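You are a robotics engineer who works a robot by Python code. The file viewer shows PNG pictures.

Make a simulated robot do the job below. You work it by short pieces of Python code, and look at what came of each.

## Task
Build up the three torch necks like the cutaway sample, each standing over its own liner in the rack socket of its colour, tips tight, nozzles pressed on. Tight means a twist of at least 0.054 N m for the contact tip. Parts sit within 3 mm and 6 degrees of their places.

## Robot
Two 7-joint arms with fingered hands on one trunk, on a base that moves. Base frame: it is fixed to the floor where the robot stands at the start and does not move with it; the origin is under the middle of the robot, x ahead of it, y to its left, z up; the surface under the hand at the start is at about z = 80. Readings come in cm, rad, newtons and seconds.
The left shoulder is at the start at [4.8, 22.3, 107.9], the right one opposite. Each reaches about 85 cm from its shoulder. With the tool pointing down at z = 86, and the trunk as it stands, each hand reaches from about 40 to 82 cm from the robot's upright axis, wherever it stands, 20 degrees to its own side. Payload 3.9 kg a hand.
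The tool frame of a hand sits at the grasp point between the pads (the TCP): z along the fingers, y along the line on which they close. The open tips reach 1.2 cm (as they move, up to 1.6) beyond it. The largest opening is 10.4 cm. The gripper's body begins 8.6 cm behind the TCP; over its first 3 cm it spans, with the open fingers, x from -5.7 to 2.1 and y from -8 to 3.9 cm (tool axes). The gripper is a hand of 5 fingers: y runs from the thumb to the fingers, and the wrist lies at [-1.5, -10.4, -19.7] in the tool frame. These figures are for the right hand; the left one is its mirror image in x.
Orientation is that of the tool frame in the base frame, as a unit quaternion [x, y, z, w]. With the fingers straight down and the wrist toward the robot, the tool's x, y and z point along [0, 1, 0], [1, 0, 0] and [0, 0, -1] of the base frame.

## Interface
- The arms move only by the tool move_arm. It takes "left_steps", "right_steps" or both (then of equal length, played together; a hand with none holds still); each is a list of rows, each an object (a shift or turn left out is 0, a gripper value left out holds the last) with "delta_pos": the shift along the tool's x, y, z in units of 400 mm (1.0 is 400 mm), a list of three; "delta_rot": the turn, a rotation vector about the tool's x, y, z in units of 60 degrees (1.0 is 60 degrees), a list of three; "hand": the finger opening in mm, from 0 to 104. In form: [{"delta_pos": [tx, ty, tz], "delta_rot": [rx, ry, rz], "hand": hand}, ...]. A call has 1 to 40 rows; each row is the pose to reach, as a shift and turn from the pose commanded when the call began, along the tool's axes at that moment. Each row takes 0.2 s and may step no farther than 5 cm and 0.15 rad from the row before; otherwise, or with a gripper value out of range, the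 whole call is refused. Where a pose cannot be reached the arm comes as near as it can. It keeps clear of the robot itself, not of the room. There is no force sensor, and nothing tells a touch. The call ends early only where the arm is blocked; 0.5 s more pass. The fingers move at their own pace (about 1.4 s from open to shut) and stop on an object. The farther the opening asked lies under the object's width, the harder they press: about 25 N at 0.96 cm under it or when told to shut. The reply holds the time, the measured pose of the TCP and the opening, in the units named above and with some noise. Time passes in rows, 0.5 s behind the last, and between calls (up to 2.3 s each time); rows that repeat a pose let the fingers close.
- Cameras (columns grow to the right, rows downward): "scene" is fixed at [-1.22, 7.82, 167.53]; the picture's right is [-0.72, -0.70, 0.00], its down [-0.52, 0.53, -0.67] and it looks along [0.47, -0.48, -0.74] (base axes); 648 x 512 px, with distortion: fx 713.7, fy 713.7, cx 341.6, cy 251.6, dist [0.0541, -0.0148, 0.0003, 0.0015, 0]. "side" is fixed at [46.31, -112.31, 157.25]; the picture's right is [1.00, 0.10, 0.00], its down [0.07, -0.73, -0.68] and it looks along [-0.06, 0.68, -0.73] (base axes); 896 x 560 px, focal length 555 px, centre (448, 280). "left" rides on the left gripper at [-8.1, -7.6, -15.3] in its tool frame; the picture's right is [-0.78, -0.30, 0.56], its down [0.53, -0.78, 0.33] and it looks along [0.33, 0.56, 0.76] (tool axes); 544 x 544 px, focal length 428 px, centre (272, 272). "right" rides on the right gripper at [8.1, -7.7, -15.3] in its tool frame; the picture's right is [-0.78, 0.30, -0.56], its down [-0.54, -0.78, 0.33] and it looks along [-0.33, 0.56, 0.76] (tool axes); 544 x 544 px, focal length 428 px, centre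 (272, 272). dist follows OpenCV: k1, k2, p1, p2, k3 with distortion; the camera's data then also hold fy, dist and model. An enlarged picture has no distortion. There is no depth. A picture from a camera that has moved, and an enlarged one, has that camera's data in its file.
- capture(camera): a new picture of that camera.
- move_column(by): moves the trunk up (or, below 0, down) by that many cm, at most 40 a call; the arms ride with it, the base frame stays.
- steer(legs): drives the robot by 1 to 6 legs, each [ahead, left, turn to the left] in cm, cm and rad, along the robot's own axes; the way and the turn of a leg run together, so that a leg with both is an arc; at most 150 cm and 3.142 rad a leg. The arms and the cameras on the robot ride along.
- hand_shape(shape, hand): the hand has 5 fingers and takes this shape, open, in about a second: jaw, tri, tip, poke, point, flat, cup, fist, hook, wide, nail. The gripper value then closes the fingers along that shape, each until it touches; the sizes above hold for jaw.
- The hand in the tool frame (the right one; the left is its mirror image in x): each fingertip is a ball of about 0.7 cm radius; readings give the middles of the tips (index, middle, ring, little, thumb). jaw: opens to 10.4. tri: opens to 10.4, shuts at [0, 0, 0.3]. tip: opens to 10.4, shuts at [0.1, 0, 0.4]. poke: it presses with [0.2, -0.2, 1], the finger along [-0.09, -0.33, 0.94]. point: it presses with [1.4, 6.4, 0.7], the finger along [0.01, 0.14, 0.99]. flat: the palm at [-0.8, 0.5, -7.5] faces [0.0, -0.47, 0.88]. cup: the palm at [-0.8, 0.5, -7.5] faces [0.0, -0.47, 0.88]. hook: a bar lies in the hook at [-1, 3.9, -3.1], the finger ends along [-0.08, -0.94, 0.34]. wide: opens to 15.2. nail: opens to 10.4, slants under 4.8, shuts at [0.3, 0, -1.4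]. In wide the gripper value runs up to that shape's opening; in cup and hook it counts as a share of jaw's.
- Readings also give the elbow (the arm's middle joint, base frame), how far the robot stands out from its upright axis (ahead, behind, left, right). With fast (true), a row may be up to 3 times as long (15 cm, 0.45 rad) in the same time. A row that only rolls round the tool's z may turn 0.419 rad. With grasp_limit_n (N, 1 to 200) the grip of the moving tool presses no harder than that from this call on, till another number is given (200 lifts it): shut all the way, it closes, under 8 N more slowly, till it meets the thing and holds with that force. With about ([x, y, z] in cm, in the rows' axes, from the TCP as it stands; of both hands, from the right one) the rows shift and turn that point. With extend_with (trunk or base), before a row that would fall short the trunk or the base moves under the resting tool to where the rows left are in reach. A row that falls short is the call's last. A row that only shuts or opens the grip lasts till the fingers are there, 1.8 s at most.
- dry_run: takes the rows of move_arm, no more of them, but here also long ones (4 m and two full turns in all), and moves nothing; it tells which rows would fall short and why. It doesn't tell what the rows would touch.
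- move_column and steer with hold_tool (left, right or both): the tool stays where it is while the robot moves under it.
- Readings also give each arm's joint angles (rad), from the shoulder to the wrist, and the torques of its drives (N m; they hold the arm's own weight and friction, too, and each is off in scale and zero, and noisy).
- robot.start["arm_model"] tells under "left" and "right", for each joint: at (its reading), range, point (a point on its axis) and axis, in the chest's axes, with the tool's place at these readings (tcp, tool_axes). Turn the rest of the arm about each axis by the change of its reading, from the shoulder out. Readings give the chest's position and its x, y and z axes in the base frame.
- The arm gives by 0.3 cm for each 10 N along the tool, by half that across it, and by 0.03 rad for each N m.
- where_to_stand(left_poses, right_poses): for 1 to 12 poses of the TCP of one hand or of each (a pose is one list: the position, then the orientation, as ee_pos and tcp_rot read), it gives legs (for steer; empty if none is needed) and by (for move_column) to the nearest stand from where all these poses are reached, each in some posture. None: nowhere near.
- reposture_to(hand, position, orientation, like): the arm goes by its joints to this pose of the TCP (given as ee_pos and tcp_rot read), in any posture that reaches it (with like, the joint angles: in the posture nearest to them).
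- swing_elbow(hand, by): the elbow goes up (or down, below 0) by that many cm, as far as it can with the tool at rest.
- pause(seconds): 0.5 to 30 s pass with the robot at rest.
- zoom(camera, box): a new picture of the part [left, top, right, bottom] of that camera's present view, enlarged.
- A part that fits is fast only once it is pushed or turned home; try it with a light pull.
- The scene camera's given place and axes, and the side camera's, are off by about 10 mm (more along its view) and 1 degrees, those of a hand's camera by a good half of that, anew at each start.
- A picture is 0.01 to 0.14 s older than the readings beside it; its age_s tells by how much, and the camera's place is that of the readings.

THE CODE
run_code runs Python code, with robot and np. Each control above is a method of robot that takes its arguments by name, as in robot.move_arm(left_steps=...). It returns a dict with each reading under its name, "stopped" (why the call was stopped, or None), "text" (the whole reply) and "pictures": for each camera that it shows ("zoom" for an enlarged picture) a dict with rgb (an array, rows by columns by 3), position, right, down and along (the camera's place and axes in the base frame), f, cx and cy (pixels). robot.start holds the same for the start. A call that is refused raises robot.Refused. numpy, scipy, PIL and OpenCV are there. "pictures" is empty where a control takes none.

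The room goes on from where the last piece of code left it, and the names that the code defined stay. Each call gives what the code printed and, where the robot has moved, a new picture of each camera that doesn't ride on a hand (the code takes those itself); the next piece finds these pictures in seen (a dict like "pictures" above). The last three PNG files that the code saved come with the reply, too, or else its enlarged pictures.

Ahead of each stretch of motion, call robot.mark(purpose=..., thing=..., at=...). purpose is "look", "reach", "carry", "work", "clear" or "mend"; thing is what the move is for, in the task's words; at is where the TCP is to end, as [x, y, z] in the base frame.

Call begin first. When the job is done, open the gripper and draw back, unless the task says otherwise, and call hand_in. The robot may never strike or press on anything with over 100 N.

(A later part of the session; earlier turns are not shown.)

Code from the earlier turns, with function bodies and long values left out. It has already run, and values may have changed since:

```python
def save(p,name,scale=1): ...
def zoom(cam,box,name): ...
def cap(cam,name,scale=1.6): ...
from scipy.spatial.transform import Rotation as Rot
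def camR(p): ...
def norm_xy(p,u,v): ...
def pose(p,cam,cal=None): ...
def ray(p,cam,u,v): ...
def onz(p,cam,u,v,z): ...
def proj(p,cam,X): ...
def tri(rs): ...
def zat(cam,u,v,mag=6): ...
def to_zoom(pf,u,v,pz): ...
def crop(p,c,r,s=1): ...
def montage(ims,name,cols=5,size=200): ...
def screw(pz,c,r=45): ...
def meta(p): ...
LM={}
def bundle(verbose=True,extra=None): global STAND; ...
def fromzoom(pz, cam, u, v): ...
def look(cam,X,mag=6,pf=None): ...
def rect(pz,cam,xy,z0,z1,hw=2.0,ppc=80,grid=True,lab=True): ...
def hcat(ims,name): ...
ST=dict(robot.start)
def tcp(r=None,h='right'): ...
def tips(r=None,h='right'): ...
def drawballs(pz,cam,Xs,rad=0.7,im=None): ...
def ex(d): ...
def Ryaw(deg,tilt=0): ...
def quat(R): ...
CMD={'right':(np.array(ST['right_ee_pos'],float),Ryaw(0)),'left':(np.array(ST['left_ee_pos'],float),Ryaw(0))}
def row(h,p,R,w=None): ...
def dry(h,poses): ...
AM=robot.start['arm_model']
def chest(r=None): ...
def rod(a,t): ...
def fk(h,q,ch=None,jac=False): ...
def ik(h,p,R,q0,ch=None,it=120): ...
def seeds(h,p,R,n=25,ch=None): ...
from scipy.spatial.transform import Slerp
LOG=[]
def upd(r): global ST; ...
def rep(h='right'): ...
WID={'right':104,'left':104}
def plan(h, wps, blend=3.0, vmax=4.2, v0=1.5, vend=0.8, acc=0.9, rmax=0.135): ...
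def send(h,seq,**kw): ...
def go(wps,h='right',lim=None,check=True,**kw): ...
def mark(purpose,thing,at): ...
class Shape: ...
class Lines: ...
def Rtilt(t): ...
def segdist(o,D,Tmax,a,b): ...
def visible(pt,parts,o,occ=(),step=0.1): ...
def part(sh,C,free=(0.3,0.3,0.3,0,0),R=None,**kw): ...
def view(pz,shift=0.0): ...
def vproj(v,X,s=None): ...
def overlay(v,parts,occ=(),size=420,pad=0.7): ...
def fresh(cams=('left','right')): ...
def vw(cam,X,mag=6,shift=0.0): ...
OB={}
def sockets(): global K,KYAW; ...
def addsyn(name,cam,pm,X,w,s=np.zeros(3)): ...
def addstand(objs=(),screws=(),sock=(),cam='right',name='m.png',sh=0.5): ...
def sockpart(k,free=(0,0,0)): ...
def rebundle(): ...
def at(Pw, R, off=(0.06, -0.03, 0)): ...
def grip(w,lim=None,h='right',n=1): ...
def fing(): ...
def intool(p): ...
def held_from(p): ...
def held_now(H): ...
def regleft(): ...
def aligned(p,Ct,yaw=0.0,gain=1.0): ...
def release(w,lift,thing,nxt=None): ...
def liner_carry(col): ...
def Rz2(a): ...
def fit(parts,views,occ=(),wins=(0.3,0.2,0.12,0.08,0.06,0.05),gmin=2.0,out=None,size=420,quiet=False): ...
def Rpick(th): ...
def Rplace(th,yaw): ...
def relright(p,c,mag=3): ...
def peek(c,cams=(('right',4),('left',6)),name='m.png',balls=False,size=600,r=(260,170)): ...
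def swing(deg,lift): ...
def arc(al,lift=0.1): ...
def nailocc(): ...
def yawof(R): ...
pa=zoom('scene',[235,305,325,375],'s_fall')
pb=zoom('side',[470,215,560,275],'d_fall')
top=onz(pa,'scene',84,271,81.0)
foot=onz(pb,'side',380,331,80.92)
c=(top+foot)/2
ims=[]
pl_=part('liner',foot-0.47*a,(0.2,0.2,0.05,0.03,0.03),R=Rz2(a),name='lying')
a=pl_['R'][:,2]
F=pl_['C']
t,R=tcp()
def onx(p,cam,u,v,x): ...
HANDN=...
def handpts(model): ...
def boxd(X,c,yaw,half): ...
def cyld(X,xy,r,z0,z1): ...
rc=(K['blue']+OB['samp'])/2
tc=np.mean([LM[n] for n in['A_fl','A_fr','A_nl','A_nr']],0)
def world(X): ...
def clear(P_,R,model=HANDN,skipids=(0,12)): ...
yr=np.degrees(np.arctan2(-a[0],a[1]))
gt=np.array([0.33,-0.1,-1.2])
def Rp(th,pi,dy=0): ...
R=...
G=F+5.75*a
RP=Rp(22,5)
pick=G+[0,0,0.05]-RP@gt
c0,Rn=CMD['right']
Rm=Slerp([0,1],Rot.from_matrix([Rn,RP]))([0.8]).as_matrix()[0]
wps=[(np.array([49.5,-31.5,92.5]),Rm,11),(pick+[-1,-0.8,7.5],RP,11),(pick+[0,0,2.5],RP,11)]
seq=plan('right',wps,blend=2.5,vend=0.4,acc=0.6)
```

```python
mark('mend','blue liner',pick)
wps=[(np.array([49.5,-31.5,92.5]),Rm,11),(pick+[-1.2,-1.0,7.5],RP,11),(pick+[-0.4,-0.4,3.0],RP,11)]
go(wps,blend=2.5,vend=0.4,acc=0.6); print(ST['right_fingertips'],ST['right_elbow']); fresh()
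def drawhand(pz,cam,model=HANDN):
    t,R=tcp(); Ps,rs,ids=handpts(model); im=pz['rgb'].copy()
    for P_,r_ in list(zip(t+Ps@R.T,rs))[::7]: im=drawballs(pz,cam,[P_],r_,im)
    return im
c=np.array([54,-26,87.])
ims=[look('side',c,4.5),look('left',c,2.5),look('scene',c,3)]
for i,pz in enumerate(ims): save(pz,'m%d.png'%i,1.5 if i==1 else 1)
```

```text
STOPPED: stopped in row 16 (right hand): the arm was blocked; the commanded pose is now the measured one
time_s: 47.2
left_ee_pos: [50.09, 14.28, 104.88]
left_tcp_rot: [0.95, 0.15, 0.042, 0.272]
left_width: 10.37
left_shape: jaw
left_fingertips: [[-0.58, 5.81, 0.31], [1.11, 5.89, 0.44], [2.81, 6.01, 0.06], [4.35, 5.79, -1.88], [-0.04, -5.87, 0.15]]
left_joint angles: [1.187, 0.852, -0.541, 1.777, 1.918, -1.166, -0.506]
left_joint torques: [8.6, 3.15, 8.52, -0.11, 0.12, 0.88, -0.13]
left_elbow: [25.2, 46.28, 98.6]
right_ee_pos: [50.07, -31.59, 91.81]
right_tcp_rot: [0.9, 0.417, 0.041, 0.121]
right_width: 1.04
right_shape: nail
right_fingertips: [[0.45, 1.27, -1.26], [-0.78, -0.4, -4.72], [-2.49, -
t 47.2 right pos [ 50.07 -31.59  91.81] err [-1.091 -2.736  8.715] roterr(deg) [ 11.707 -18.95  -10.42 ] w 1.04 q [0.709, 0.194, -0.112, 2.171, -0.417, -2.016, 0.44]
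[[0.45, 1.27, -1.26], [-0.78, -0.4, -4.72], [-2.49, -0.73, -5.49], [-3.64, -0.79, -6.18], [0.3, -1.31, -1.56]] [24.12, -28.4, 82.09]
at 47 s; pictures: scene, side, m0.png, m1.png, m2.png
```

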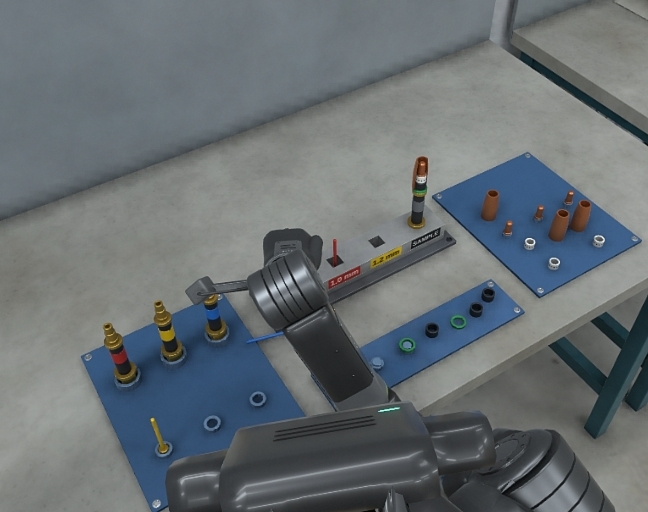

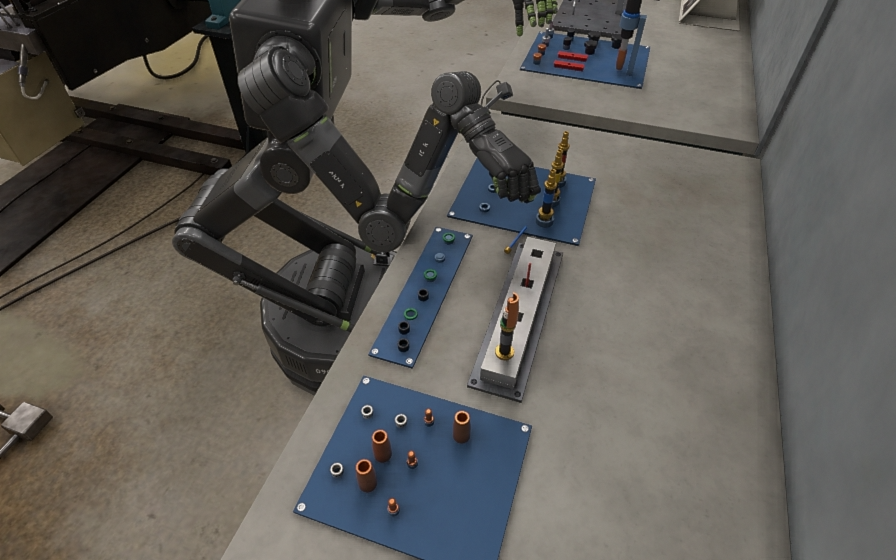

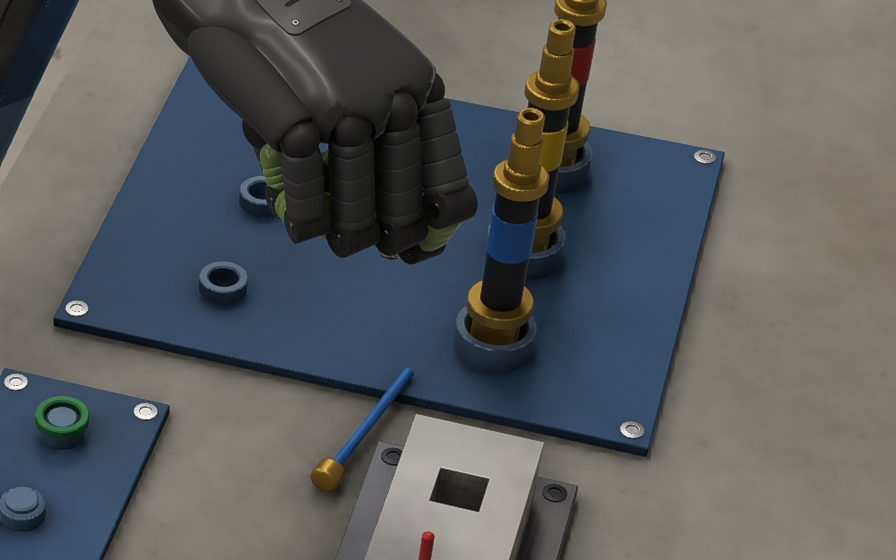

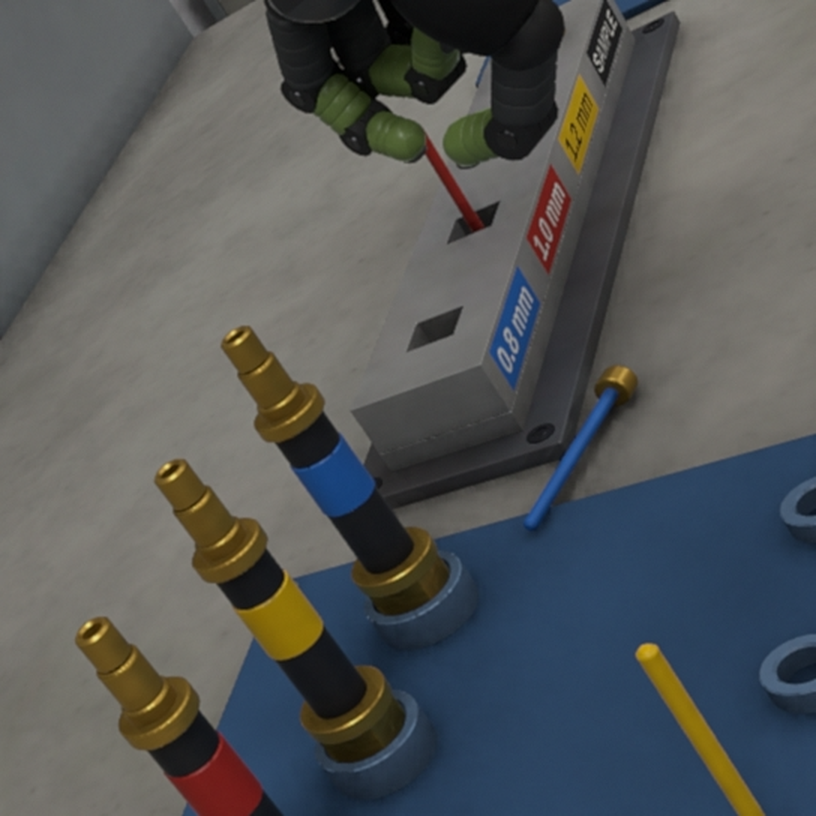

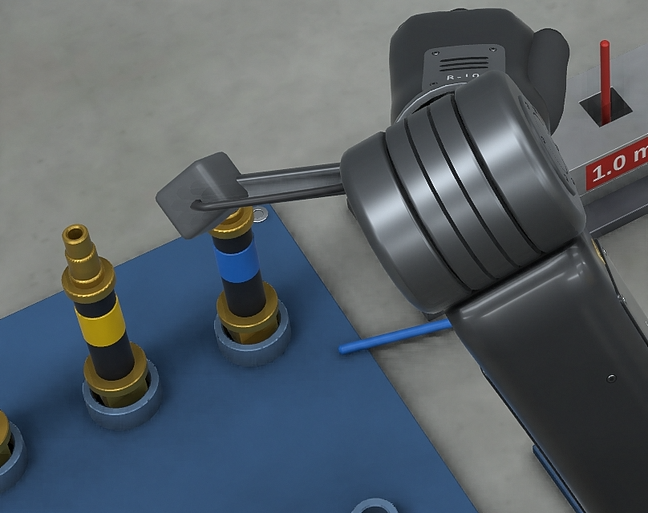

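```python
print(LOG[-1]['text'][-900:])
def resync(h='right'):
    p=robot.capture(camera=h)['pictures'][h]; t,R=tcp(h=h); CMD[h]=(t,R)
resync()
q=np.array(ST['right_joint angles']); t,R=tcp(); print(fk('right',q)[0],fk('right',q,None,True)[3])
# self-motion with the elbow going up
qq=q.copy()
for i in range(60):
    P_,Rt_,J,pt=fk('right',qq,None,True); J=J.copy();J[:3]/=30; n=np.linalg.svd(J)[2][-1]
    if i==0: sg=np.sign(fk('right',qq+0.01*n,None,True)[3][3][1]-pt[3][1])*-1; n*=sg
    elif n@nprev<0: n=-n
    nprev=n; qq=qq+0.05*n
    if i%6==0: print(qq.round(2),pt[3].round(1),pt[4].round(1))
e0=onz(seen['side'],'side',320,385,80.27); e1=onz(seen['side'],'side',440,175,80.27); print('bench edge',e0,e1)
zoom('side',[340,190,480,290],'d_elbow')
```

```text
8.6, 3.15, 8.52, -0.11, 0.12, 0.88, -0.13]
left_elbow: [25.2, 46.28, 98.6]
right_ee_pos: [50.07, -31.59, 91.81]
right_tcp_rot: [0.9, 0.417, 0.041, 0.121]
right_width: 1.04
right_shape: nail
right_fingertips: [[0.45, 1.27, -1.26], [-0.78, -0.4, -4.72], [-2.49, -0.73, -5.49], [-3.64, -0.79, -6.18], [0.3, -1.31, -1.56]]
right_joint angles: [0.709, 0.194, -0.112, 2.171, -0.417, -2.016, 0.44]
right_joint torques: [11.52, 2.35, 1.33, 3.29, -0.55, 0.92, -0.06]
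right_elbow: [24.12, -28.4, 82.09]
right joints allow a turn about the tool's z of: [1.222, -4.538]
trunk travel left (down, up): [-20.0, 19.1]
robot x, y, heading: [0.21, 0.32, 0.003]
stands out: [56.3, 41.5, 54.4, 36.2]
chest position: [0.92, 0.02, 108.32]
chest axes: [[0.9912, -0.0001, -0.1322], [0.0, 1.0, -0.0008], [0.1322, 0.0008, 0.9912]]
stopped in row 16 (right hand): the arm was blocked; the commanded pose is now the measured one
[ 49.976 -31.344  91.929] [[  4.837 -15.07  107.9  ]
 [  4.841 -22.02  107.925]
 [ 10.097 -23.943  99.849]
 [ 24.063 -28.207  82.06 ]
 [ 29.723 -26.445  89.962]
 [ 37.837 -22.285 108.39 ]
 [ 41.056 -25.167 104.984]]
[ 0.71  0.22 -0.13  2.17 -0.39 -2.03  0.47] [ 24.1 -28.2  82.1] [ 29.7 -26.4  90. ]
[ 0.74  0.37 -0.23  2.17 -0.24 -2.08  0.64] [ 24.  -32.8  83.5] [ 29.7 -29.7  91. ]
[ 0.78  0.51 -0.34  2.17 -0.08 -2.11  0.82] [ 23.9 -36.9  85.7] [ 29.6 -32.5  92.5]
[ 0.84  0.64 -0.46  2.17  0.07 -2.11  0.99] [ 23.8 -40.4  88.4] [ 29.5 -35.   94.3]
[ 0.93  0.76 -0.6   2.17  0.22 -2.09  1.16] [ 23.6 -43.3  91.5] [ 29.4 -37.1  96.5]
[ 1.04  0.86 -0.75  2.17  0.36 -2.05  1.31] [ 23.5 -45.6  94.8] [ 29.3 -38.7  98.8]
[ 1.18  0.94 -0.93  2.17  0.47 -2.    1.44] [ 23.4 -47.3  98.1] [ 29.3 -39.9 101.2]
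[ 1.34  0.99 -1.13  2.17  0.56 -1.95  1.55] [ 23.3 -48.3 101.4] [ 29.2 -40.7 103.4]
[ 1.51  1.03 -1.33  2.17  0.64 -1.89  1.64] [ 23.2 -49.  104.4] [ 29.1 -41.1 105.5]
[ 1.69  1.04 -1.54  2.17  0.71 -1.83  1.72] [ 23.1 -49.2 107.3] [ 29.1 -41.4 107.5]
bench edge [ 20.5   -66.247  80.27 ] [33.129 -8.576 80.27 ]
d_elbow (560, 896, 3) {'position': array([  46.31, -112.31,  157.25]), 'right': array([0.995, 0.095, 0.   ]), 'down': array([ 0.07 , -0.731, -0.679]), 'along': array([-0.065,  0.676, -0.734]), 'f': 3105.7, 'cx': 660.8, 'cy': 504.0, 'age_s': 0.047}
at 47 s; pictures: d_elbow.png
```

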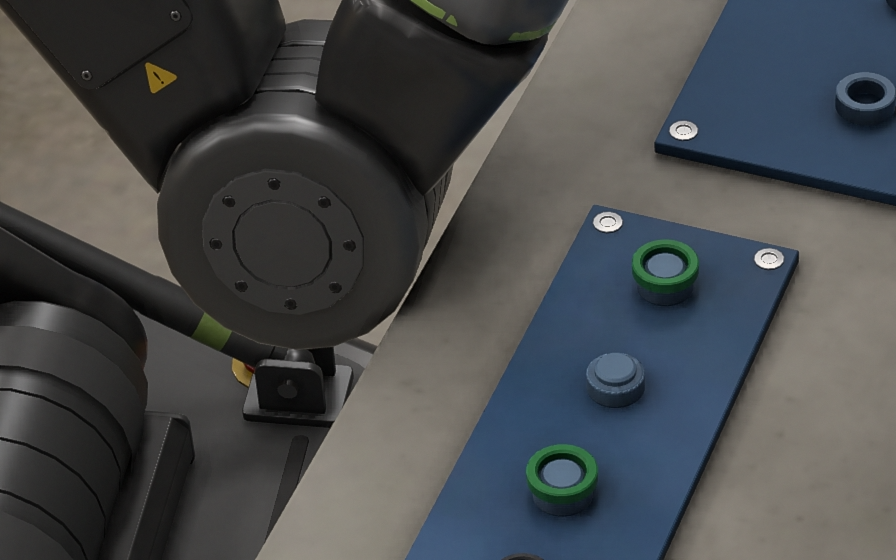

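```python
def follow(seq,q=None):
    q=np.array(ST['right_joint angles'] if q is None else q,float); rg=np.array(AM['right']['range']); out=[]
    for s_ in seq:
        for k_ in range(8):
            P_,Rt_,J,pt=fk('right',q,None,True); J=J.copy();J[:3]/=30
            e=np.concatenate([(s_[0]-P_)/30,Rot.from_matrix(s_[1]@Rt_.T).as_rotvec()])
            q=np.clip(q+J.T@np.linalg.solve(J@J.T+1e-3*np.eye(6),e),rg[:,0],rg[:,1])
        out.append((q.copy(),pt[3].copy()))
    return out
def edgeclear(E):
    s_=(E[:2]-e0[:2])@np.array([0.977,-0.214]); return np.hypot(min(s_,0),max(E[2]-80.27,0))-5.0
c0,R0_=CMD['right']; Rb=Slerp([0,1],Rot.from_matrix([R0_,Rn]))([0.25]).as_matrix()[0]
seq=plan('right',[(c0+[-4,0,0.5],Rb)],v0=1.5,vend=1.0)
f=follow(seq); print([(q_.round(2).tolist(),round(edgeclear(E),1)) for q_,E in f])
qq=f[-1][0]; j6=[]
for i in range(60):
    P_,Rt_,J,pt=fk('right',qq,None,True); J=J.copy();J[:3]/=30; n=np.linalg.svd(J)[2][-1]
    if i==0: n*=-np.sign(fk('right',qq+0.01*n,None,True)[3][3][1]-pt[3][1])
    elif n@nprev<0: n=-n
    nprev=n; qq=qq+0.05*n; j6.append((round(qq[5],2),round(edgeclear(pt[3]),1)))
print(j6[::5])
if min(j[0] for j in j6)>-1.95 and min(j[1] for j in j6)>2:
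    WID['right']=11
    mark('mend','elbow, away from the bench',seq[-1][0])
    send('right',[(p_,R_,11) for p_,R_,w_ in seq]); print(ST['right_elbow'])
    upd(robot.swing_elbow(hand='right',by=30)); rep(); print(ST['right_elbow'])
```

```text
[([0.68, 0.19, -0.09, 2.2, -0.42, -2.0, 0.47], np.float64(0.5)), ([0.65, 0.17, -0.07, 2.25, -0.43, -1.98, 0.52], np.float64(1.4)), ([0.59, 0.15, -0.04, 2.33, -0.45, -1.94, 0.59], np.float64(2.9)), ([0.55, 0.13, -0.03, 2.38, -0.47, -1.91, 0.64], np.float64(4.2)), ([0.52, 0.12, -0.02, 2.41, -0.48, -1.89, 0.68], np.float64(5.2)), ([0.5, 0.11, -0.01, 2.43, -0.49, -1.88, 0.7], np.float64(5.7))]
[(np.float64(-1.89), np.float64(5.7)), (np.float64(-1.96), np.float64(4.8)), (np.float64(-2.01), np.float64(4.0)), (np.float64(-2.04), np.float64(3.6)), (np.float64(-2.06), np.float64(4.0)), (np.float64(-2.06), np.float64(5.4)), (np.float64(-2.05), np.float64(7.6)), (np.float64(-2.03), np.float64(10.1)), (np.float64(-2.0), np.float64(12.6)), (np.float64(-1.97), np.float64(15.0)), (np.float64(-1.94), np.float64(17.2)), (np.float64(-1.91), np.float64(19.2))]
at 47 s; pictures: none, as the robot has not moved
```

```python
q=np.array(ST['right_joint angles']); Pq,Rq=fk('right',q)
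qt=q+[-0.13,0,0,0.1,0,0.3,0]; Pt,Rt=fk('right',qt); Pt=Pt-Pq+c0; print(Pt,Rt[:,2],min(clear(Pt,Rt).items(),key=lambda t:t[1][0]))
seq=plan('right',[(Pt,Rt)],v0=1.8,vend=1.2)
f=follow(seq); print([(q_.round(2).tolist(),round(edgeclear(E),1)) for q_,E in f])
qq=f[-1][0]; j6=[]
for i in range(60):
    P_,Rt_,J,pt=fk('right',qq,None,True); J=J.copy();J[:3]/=30; n=np.linalg.svd(J)[2][-1]
    if i==0: n*=-np.sign(fk('right',qq+0.01*n,None,True)[3][3][1]-pt[3][1])
    elif n@nprev<0: n=-n
    nprev=n; qq=qq+0.05*n; j6.append((round(float(qq[5]),2),round(float(edgeclear(pt[3])),1)))
print(j6[::5])
if min(j[0] for j in j6)>-1.95 and min(j[1] for j in j6)>1.5:
    WID['right']=11
    mark('mend','elbow, away from the bench',seq[-1][0])
    send('right',[(p_,R_,11) for p_,R_,w_ in seq]); print(ST['right_elbow'])
    upd(robot.swing_elbow(hand='right',by=30)); rep(); print(ST['right_elbow'])
```

```text
[ 51.687 -30.975  93.297] [ 0.411 -0.249 -0.877] ('Nb', (7.76, 12))
[([0.69, 0.2, -0.11, 2.19, -0.4, -1.97, 0.44], np.float64(0.4)), ([0.65, 0.21, -0.12, 2.22, -0.4, -1.9, 0.46], np.float64(1.1)), ([0.62, 0.23, -0.12, 2.24, -0.39, -1.82, 0.47], np.float64(1.9)), ([0.6, 0.24, -0.13, 2.26, -0.39, -1.76, 0.48], np.float64(2.5)), ([0.58, 0.24, -0.13, 2.27, -0.39, -1.73, 0.49], np.float64(2.9))]
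[(-1.74, 2.9), (-1.79, 2.0), (-1.83, 2.0), (-1.85, 3.2), (-1.86, 5.3), (-1.85, 8.0), (-1.84, 10.8), (-1.82, 13.4), (-1.8, 16.0), (-1.78, 18.3), (-1.75, 20.6), (-1.72, 22.9)]
t 48.5 right pos [ 51.61 -30.9   93.46] err [-0.077  0.075  0.163] roterr(deg) [ 0.02   0.067 -0.244] w 1.04 q [0.588, 0.237, -0.141, 2.271, -0.398, -1.74, 0.483]
[20.63, -29.91, 80.07]
t 51.5 right pos [ 51.67 -30.94  93.38] err [-0.017  0.035  0.083] roterr(deg) [ 0.002 -0.259  0.116] w 1.04 q [1.894, 1.045, -1.857, 2.281, 0.442, -1.703, 1.826]
[22.92, -49.65, 110.16]
at 52 s; pictures: scene, side
```

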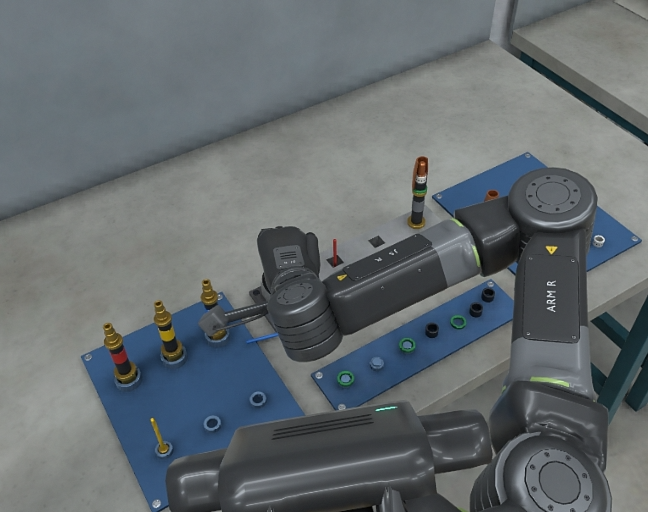

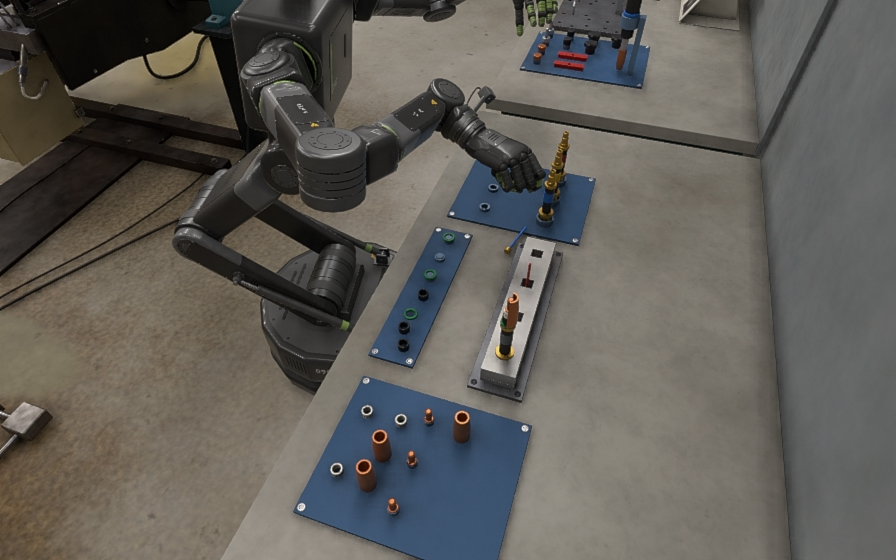

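```python
def go(wps,h='right',lim=None,check=True,**kw):
    seq=plan(h,wps,**kw)
    if check:
        t=robot.dry_run(**{h+'_steps':[row(h,p,R) for p,R,w in seq]})['text']
        if 'would fall short' in t: print(t); raise RuntimeError('dry run')
        if h=='right':
            ec=min(edgeclear(E) for q_,E in follow(seq))
            if ec<6: raise RuntimeError('elbow %.1f'%ec)
    return send(h,seq,**({'grasp_limit_n':lim} if lim else {}))
def send(h,seq,**kw):
    rows=[row(h,p,R,w) for p,R,w in seq]
    r=upd(robot.move_arm(**{h+'_steps':rows},**kw))
    CMD[h]=(np.array(seq[-1][0],float),seq[-1][1])
    if seq[-1][2] is not None: WID[h]=seq[-1][2]
    rep(h)
    if r.get('stopped') or 'short' in r['text']:
        print(r['text'][-400:]); resync(h); raise RuntimeError('stopped')
    return r
mark('mend','blue liner',pick)
go([(pick+[-1.2,-1.0,7.5],RP,11),(pick+[-0.4,-0.4,3.0],RP,11)],blend=2.0,vend=0.4,acc=0.6); print(ST['right_fingertips'],ST['right_elbow']); fresh()
c=np.array([54,-26,87.])
ims=[look('side',c,4.5),look('left',c,2.5)]
for i,pz in enumerate(ims): save(pz,'m%d.png'%i,1.5 if i==1 else 1)
cap('right','r4')
```

```text
t 54.0 right pos [ 51.03 -28.94  83.04] err [-0.131 -0.086 -0.055] roterr(deg) [ 0.077 -0.114 -0.196] w 1.04 q [1.765, 0.789, -1.871, 1.951, 0.798, -1.719, 1.548]
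[[0.45, 1.27, -1.26], [-0.78, -0.4, -4.72], [-2.49, -0.73, -5.49], [-3.64, -0.79, -6.18], [0.3, -1.31, -1.56]] [29.3, -44.23, 108.61]
at 54 s; pictures: scene, side, m0.png, m1.png, r4.png
```

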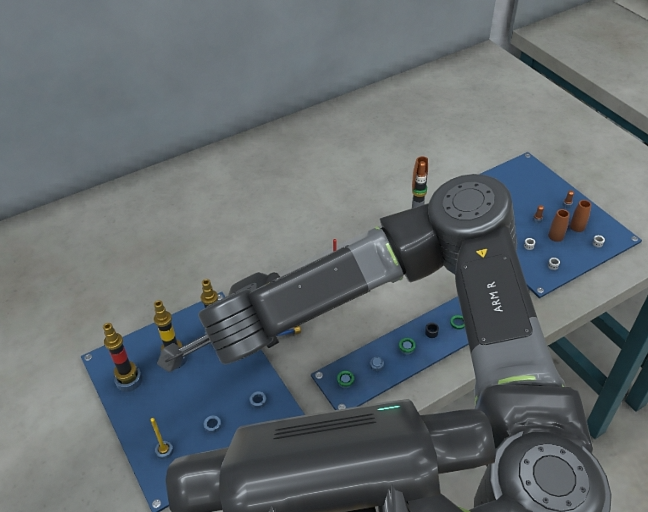

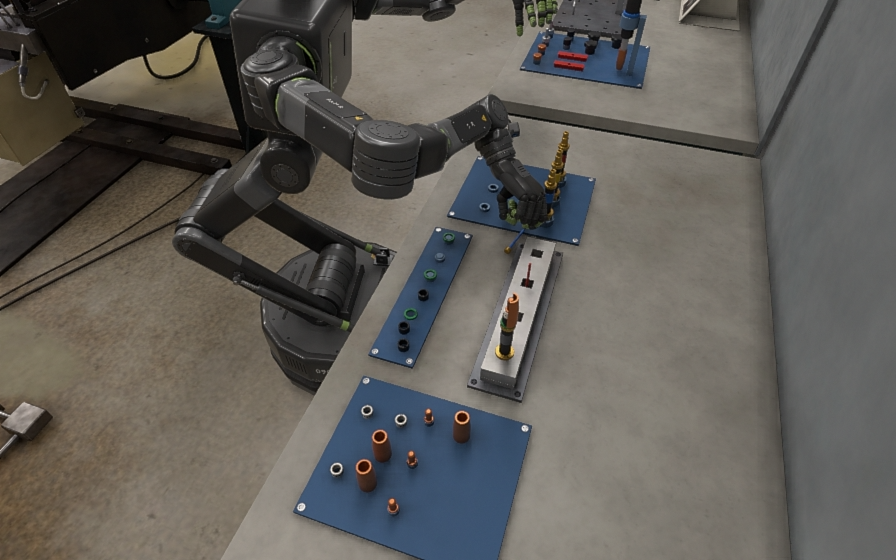

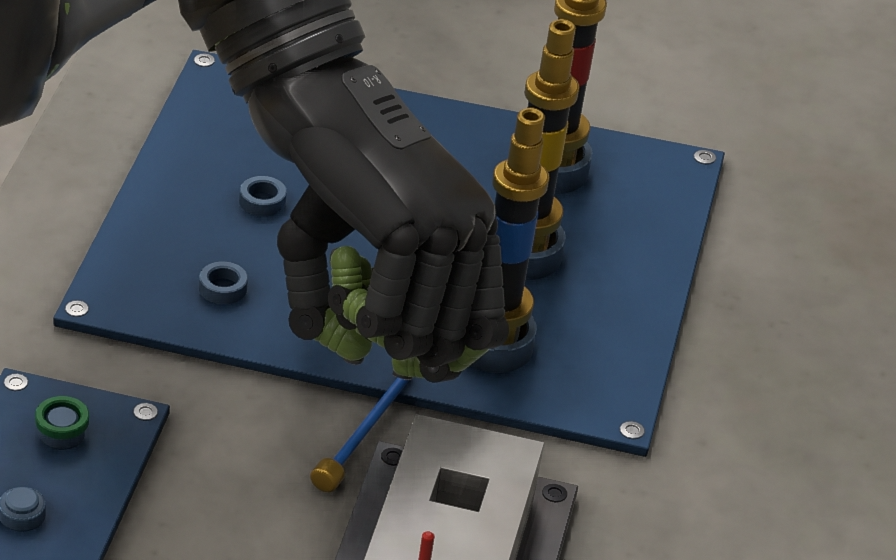

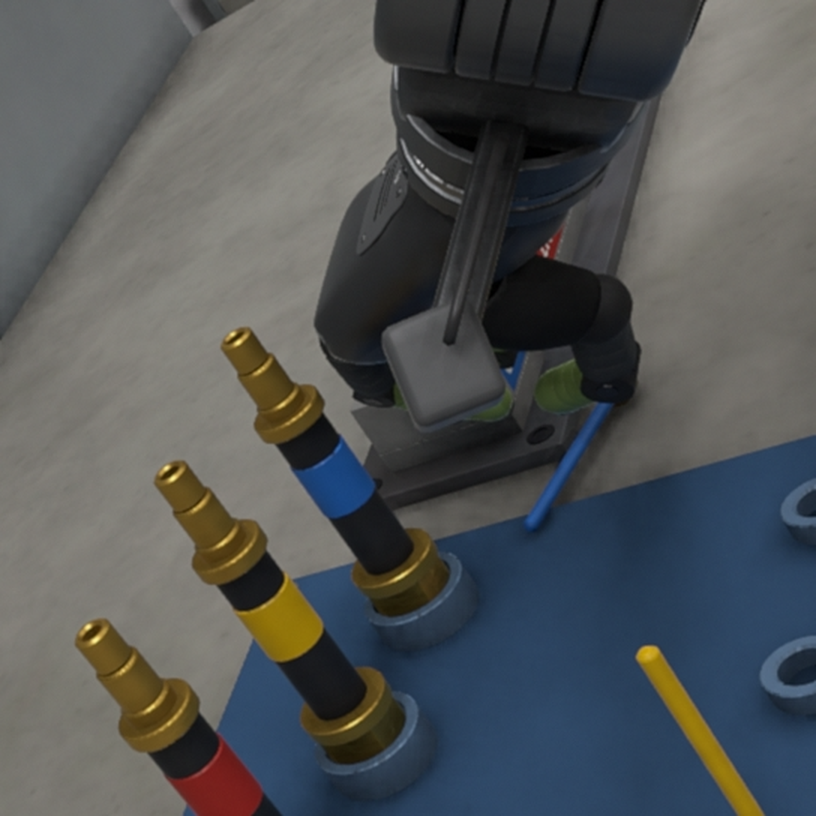

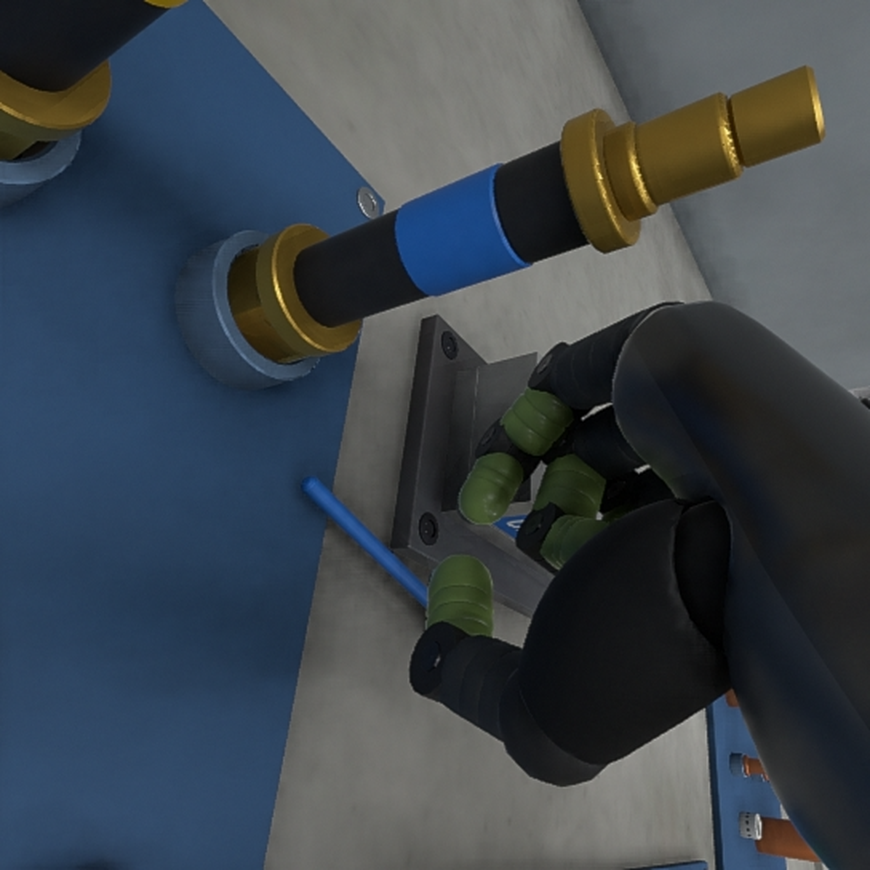

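```python
addstand(['N_blue'],['A_fr'],name='m2.png'); rebundle()
c=F+4*a; ims=[]
pl_=part('liner',F,(0.1,0.1,0.05,0.02,0.02),R=pl_['R'],name='lying')
v=vw('right',F+6*a,4,0.1)
fit([pl_],[vw('side',c),v],nailocc(),out=ims,size=420,wins=(0.2,0.12,0.08,0.05)); montage(ims,'m.png',2,420)
a=pl_['R'][:,2]; F=pl_['C']; G=F+5.75*a; t,R=tcp(); c0,Rc=CMD['right']; true=t+v['s']; print('true-cmd',true-c0,G)
pick=G+[0,0,0.08]-RP@gt-(true-c0)*0.7
go([(pick+[0,0,1.2],RP,11),(pick,RP,11)],blend=0.6,v0=0.6,vend=0.2,acc=0.2,vmax=1.0); print(ST['right_fingertips'],ST['right_joint torques']); fresh()
s,ims=relright(pl_,F+6*a,4); t,R=tcp(); print('shift',s,'G in tool',R.T@(G-s-t),'tips',tips()[[0,4]]+s)
peek(G,(('right',5),('side',6)),name='m3.png')
```

```text
scene [ 0.158  0.031 -1.626] [ 0.618 -0.861 -0.558] sd [0.137 0.121 0.144] [0.068 0.084 0.08 ]
side [-0.068 -0.01   0.218] [ 0.188 -0.509 -0.538] sd [0.2   0.098 0.164] [0.039 0.099 0.083]
right [-0.27  -0.183 -0.504] [-0.592 -0.098 -0.562] sd [0.067 0.064 0.063] [0.122 0.109 0.108]
rms 0.009679981574337939 [('F_right_0', 'scene', 0, 0.047), ('F_right_4', 'right', 0, 0.04), ('F_left_4', 'scene', 0, 0.063), ('F_left_4', 'side', 0, 0.041)]
stands {0: ([0.01, 0.0, 0.02], [0.03, 0.07, 0.04]), 1: ([-0.02, -0.03, -0.05], [-0.06, -0.09, -0.03]), 2: ([-0.04, 0.02, -0.02], [0.04, 0.07, -0.01]), 3: ([0.06, -0.0, 0.05], [-0.04, 0.02, 0.01])}
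{'blue': array([ 54.751, -36.33 ,  84.352]), 'red': array([ 53.024, -44.129,  84.354]), 'yellow': array([ 51.296, -51.921,  84.352])} -12.494478720614076
lying C [ 49.19  -32.823  80.856] lean(deg) [25.4  51.33] yaw -25.6 sd [0.008 0.04  0.038 0.002 0.003]
    si0:205/218 ri0:144/152 {'right': [0.06, -0.16, 0.04]}
true-cmd [-0.074 -0.242 -0.017] [ 51.739 -27.671  81.011]
t 55.5 right pos [ 51.55 -28.22  80.02] err [-0.077  0.043 -0.107] roterr(deg) [ 0.093 -0.098 -0.1  ] w 1.04 q [1.723, 0.747, -1.909, 1.904, 0.764, -1.679, 1.59]
[[0.45, 1.27, -1.26], [-0.78, -0.4, -4.72], [-2.49, -0.73, -5.49], [-3.64, -0.79, -6.18], [0.3, -1.31, -1.56]] [14.17, 0.43, 5.35, 0.59, -1.24, -0.4, -0.07]
shift [-0.016 -0.118 -0.035] G in tool [ 0.255 -0.019 -1.214] tips [[ 52.982 -28.06   81.095]
 [ 50.636 -26.941  81.201]]
at 56 s; pictures: scene, side, m2.png, m.png, m3.png
```

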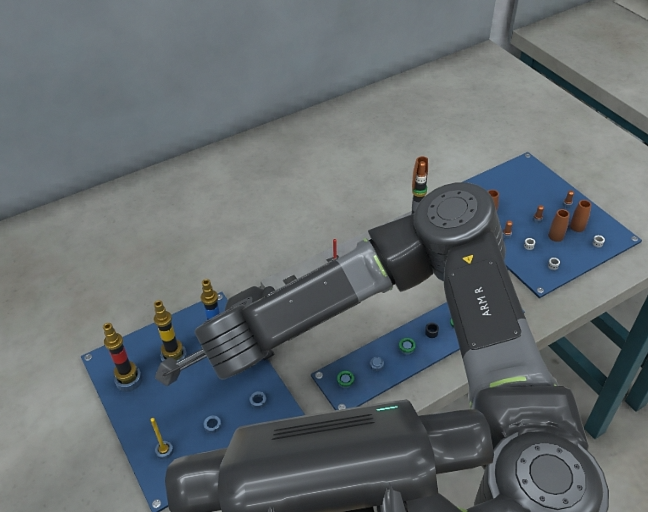

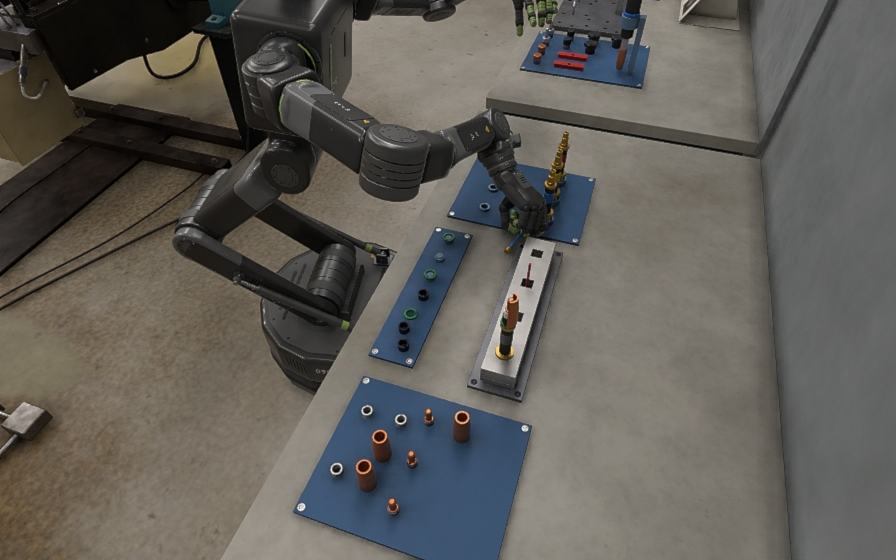

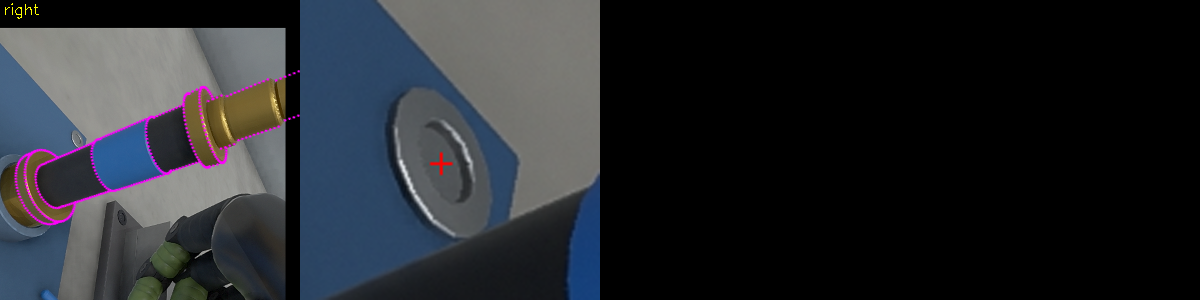

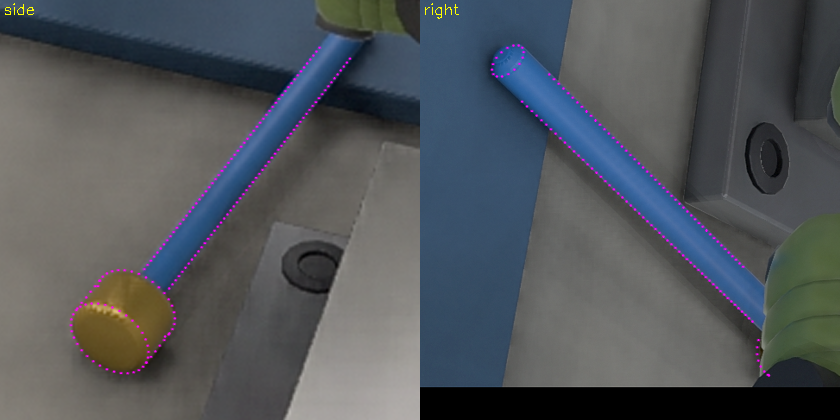

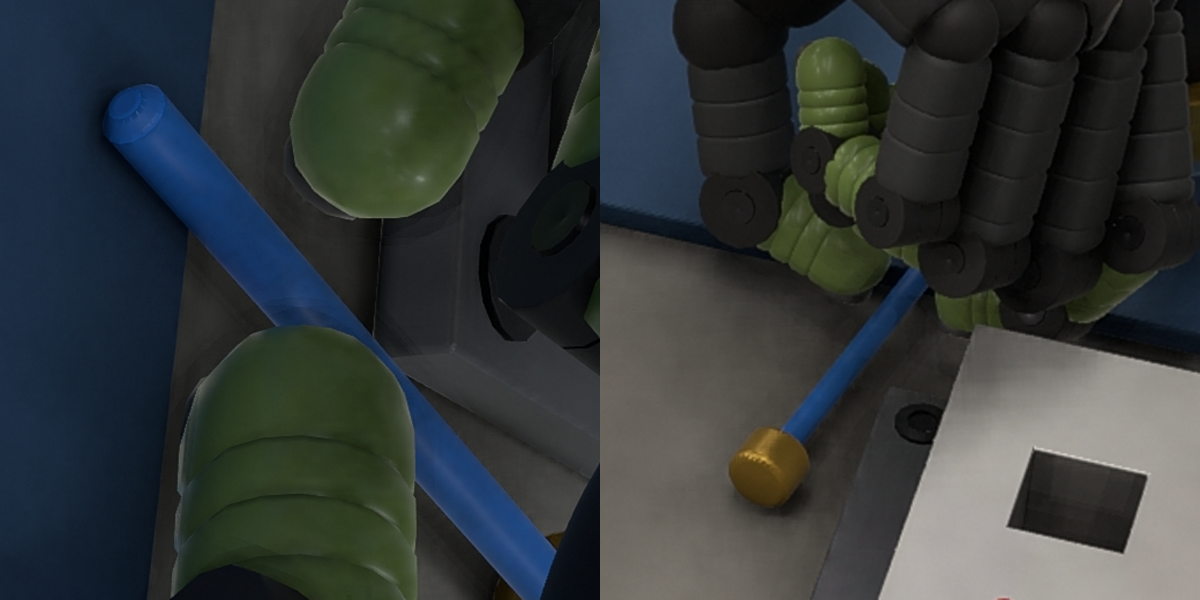

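```python
grip(0,5); print(ST['right_fingertips']); fresh()
peek(G,(('right',5),('side',6)),name='m3.png')
c=F+4*a; ims=[]
pq=part('liner',F,(0.2,0.2,0.2,0.05,0.05),R=pl_['R'],name='lying'); v=vw('right',F+6*a,4,0.1)
fit([pq],[vw('side',c),v],nailocc(),out=ims,size=420); montage(ims,'m.png',2,420); t,R=tcp()
print('axis in tool',R.T@pq['R'][:,2],'G in tool',R.T@(pq['C']+5.75*pq['R'][:,2]-v['s']-t))
```

```text
t 56.9 right pos [ 51.48 -28.18  80.26] err [-0.147  0.083  0.133] roterr(deg) [ 0.093 -0.098 -0.1  ] w 0.03 q [1.724, 0.749, -1.908, 1.904, 0.764, -1.679, 1.59]
[[0.51, 0.62, -1.34], [-0.84, -0.44, -5.24], [-2.39, -0.64, -6.02], [-3.68, -0.82, -6.56], [0.24, -0.9, -1.53]]
lying C [ 49.41  -32.835  80.794] lean(deg) [22.83 52.53] yaw -22.8 sd [0.01  0.067 0.065 0.003 0.004]
    si0:133/177 ri0:47/106 {'right': [-0.05, -0.02, -0.02]}
axis in tool [ 0.915 -0.043 -0.4  ] G in tool [ 0.382  0.022 -0.913]
at 57 s; pictures: scene, side, m3.png, m.png
```

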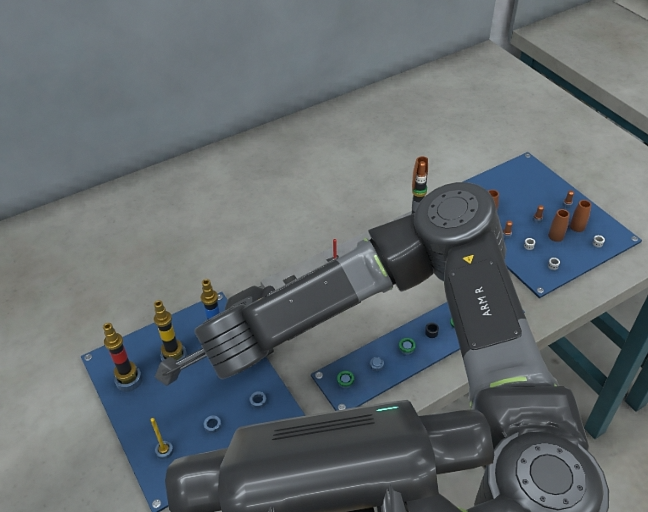

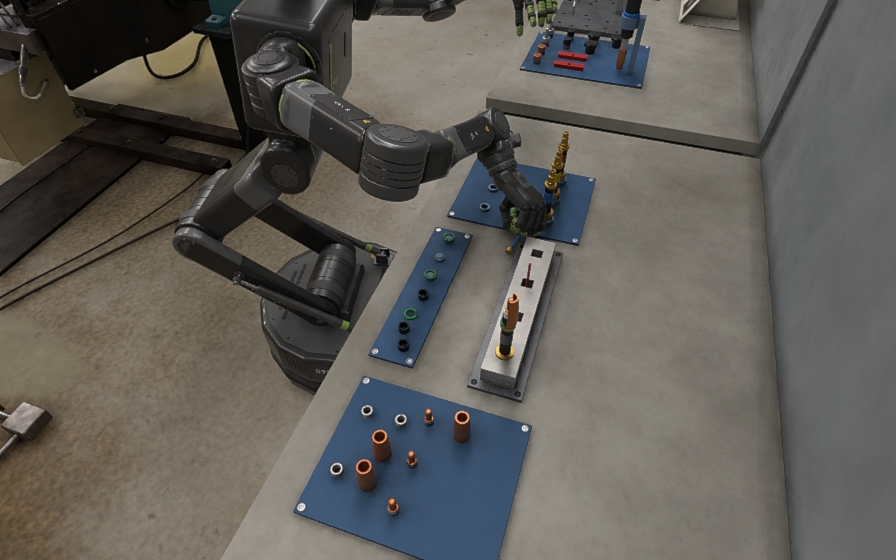

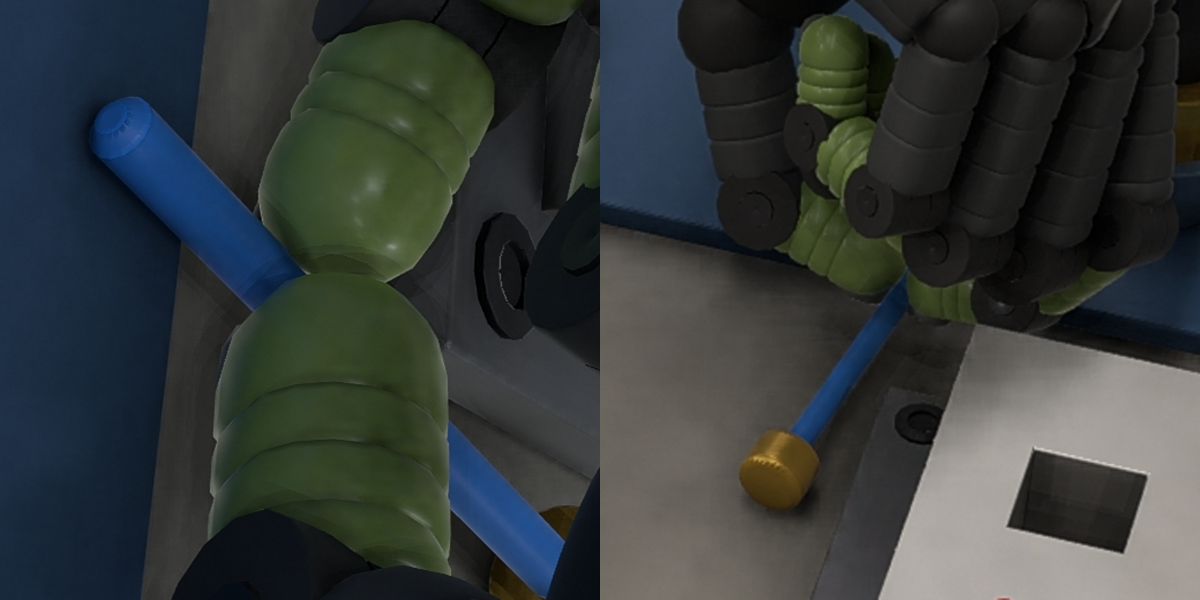

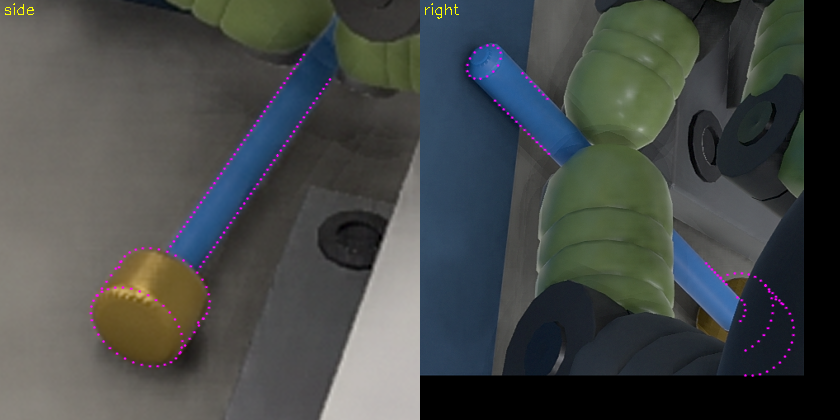

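```python
u=pq['R'][:,2]; Cq=pq['C'].copy(); Cq[2]=80.87; psi0=np.degrees(np.arctan2(u[1],u[0])); al0=np.degrees(np.arcsin(0.024)); cN,RN=CMD['right']; cN=cN.copy()
def frame(al,psi): return rod([0,0,1],np.radians(psi))@rod([0,1,0],-np.radians(al))   # x axis = rod
F0=frame(al0,psi0); P0=Cq-0.62*F0[:,2]; sG=5.75
Gn=Cq+sG*F0[:,0]; gt2=RN.T@(Gn-cN); print(P0,gt2,psi0)
def arc2(al,psi,dP,lift):
    Fm=frame(al,psi); Gw=P0+np.array([dP[0],dP[1],lift])+0.62*Fm[:,2]+sG*Fm[:,0]; R=Fm@F0.T@RN
    return Gw-R@gt2,R
def arcseq(psiF,dP,n=16):
    out=[]
    for i in range(1,n+1):
        x=i/n; s_=x*x*(3-2*x)*0.35+x*0.65; al=al0+(90-al0)*s_; w=np.clip((al-3)/50,0,1); w=w*w*(3-2*w); w2=np.clip((al-12)/75,0,1)
        out.append(arc2(al,psi0+(psiF-psi0)*w2,np.array(dP)*w,0.12*min(1,al/15)))
    return out
for psiF,dP in [(67,(0,0)),(40,(0,0)),(40,(-2,1)),(55,(-3,1.5)),(45,(-3,1.5)),(30,(-2,1))]:
    sq=arcseq(psiF,dP); cl=[clear(*s_) for s_ in sq]; f=follow(sq)
    print(psiF,dP,{n:(min(c[n][0] for c in cl),int(np.argmin([c[n][0] for c in cl]))) for n in ['rack','base','tray','table','Nb','Lr','R1']},'elbow',f[-1][1].round(0),'j6',[round(float(q_[5]),1) for q_,E in f][::3])
```

```text
[ 49.416 -32.821  80.25 ] [ 0.277 -0.162 -1.081] 66.50672753196703
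67 (0, 0) {'rack': (0.33, 1), 'base': (1.57, 15), 'tray': (0.96, 0), 'table': (1.41, 0), 'Nb': (1.18, 0), 'Lr': (3.64, 15), 'R1': (7.07, 15)} elbow [  7. -55. 106.] j6 [-1.6, -1.4, -1.1, -0.7, -0.3, -0.1]
40 (0, 0) {'rack': (0.33, 1), 'base': (1.85, 0), 'tray': (0.96, 0), 'table': (1.41, 0), 'Nb': (1.18, 0), 'Lr': (6.05, 15), 'R1': (5.57, 15)} elbow [  9. -54. 105.] j6 [-1.6, -1.5, -1.3, -1.0, -0.9, -0.8]
40 (-2, 1) {'rack': (0.37, 1), 'base': (1.85, 0), 'tray': (0.96, 0), 'table': (1.41, 0), 'Nb': (1.19, 0), 'Lr': (8.0, 15), 'R1': (4.54, 15)} elbow [  8. -55. 106.] j6 [-1.6, -1.5, -1.3, -1.1, -0.9, -0.9]
55 (-3, 1.5) {'rack': (0.39, 1), 'base': (1.85, 0), 'tray': (0.96, 0), 'table': (1.41, 0), 'Nb': (1.19, 0), 'Lr': (8.34, 15), 'R1': (4.45, 15)} elbow [  5. -55. 107.] j6 [-1.6, -1.5, -1.2, -0.9, -0.6, -0.5]
45 (-3, 1.5) {'rack': (0.39, 1), 'base': (1.85, 0), 'tray': (0.96, 0), 'table': (1.41, 0), 'Nb': (1.19, 0), 'Lr': (8.75, 15), 'R1': (4.14, 15)} elbow [  7. -55. 106.] j6 [-1.6, -1.5, -1.3, -1.0, -0.8, -0.8]
30 (-2, 1) {'rack': (0.37, 1), 'base': (1.85, 0), 'tray': (0.96, 0), 'table': (1.41, 0), 'Nb': (1.19, 0), 'Lr': (8.3, 12), 'R1': (3.88, 15)} elbow [ 11. -54. 104.] j6 [-1.6, -1.5, -1.3, -1.2, -1.1, -1.2]
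at 57 s; pictures: none, as the robot has not moved
```

```python
sq=arcseq(40,(-2,1),17)
t_=dry('right',sq); print(t_[:200]); assert 'every row' in t_
mark('mend','blue liner',sq[-1][0])
send('right',[s_+(0,) for s_ in sq]); print(ST['right_fingertips'],ST['right_elbow']); fresh()
Fm=frame(90,40); C=P0+[-2,1,0.1]+0.62*Fm[:,2]; c=C+[0,0,4]; ims=[]
pq=part('liner',C,(0.4,0.4,0.2,0.08,0.08),name='liner')
fit([pq],[vw('side',c),vw('scene',c),vw('right',c,2.2,0.1)],nailocc(),out=ims,size=420,wins=(0.5,0.3,0.2,0.12,0.08,0.05)); t,R=tcp()
montage(ims,'m2.png',3,420); print(R.T@pq['R'][:,2],R.T@(pq['C']-t)); peek(t+R@[0.3,0,-0.8]-[0,0,1.5])
```

```text
every row is in reach
right fingertips at the last pose, as now bent (base frame): [[47.3, -32.8, 86.4], [43.4, -34.4, 86.8], [42.0, -34.9, 85.6], [41.1, -35.4, 84.8], [46.2, -31.8, 86.2]]
t 62.1 right pos [ 47.67 -31.92  85.38] err [-0.069 -0.095 -0.048] roterr(deg) [-0.246 -0.198  0.036] w 0.0 q [-0.199, 0.827, 0.098, 2.316, 0.089, -0.806, 2.129]
[[0.42, 0.59, -1.38], [-0.77, -0.27, -5.6], [-2.45, -0.5, -6.42], [-3.78, -0.56, -6.81], [0.35, -0.83, -1.52]] [-0.44, -46.5, 86.08]
liner C [ 46.774 -31.958  80.387] lean(deg) [ 3.55 -3.8 ] yaw 0.1 sd [0.014 0.017 0.024 0.003 0.004]
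    si0:38/124 sc0:46/175 ri0:28/100 {'right': [0.02, -0.33, 0.01]}
[ 0.92   0.054 -0.388] [-4.892 -0.302  1.309]
at 62 s; pictures: scene, side, m2.png, m.png
```

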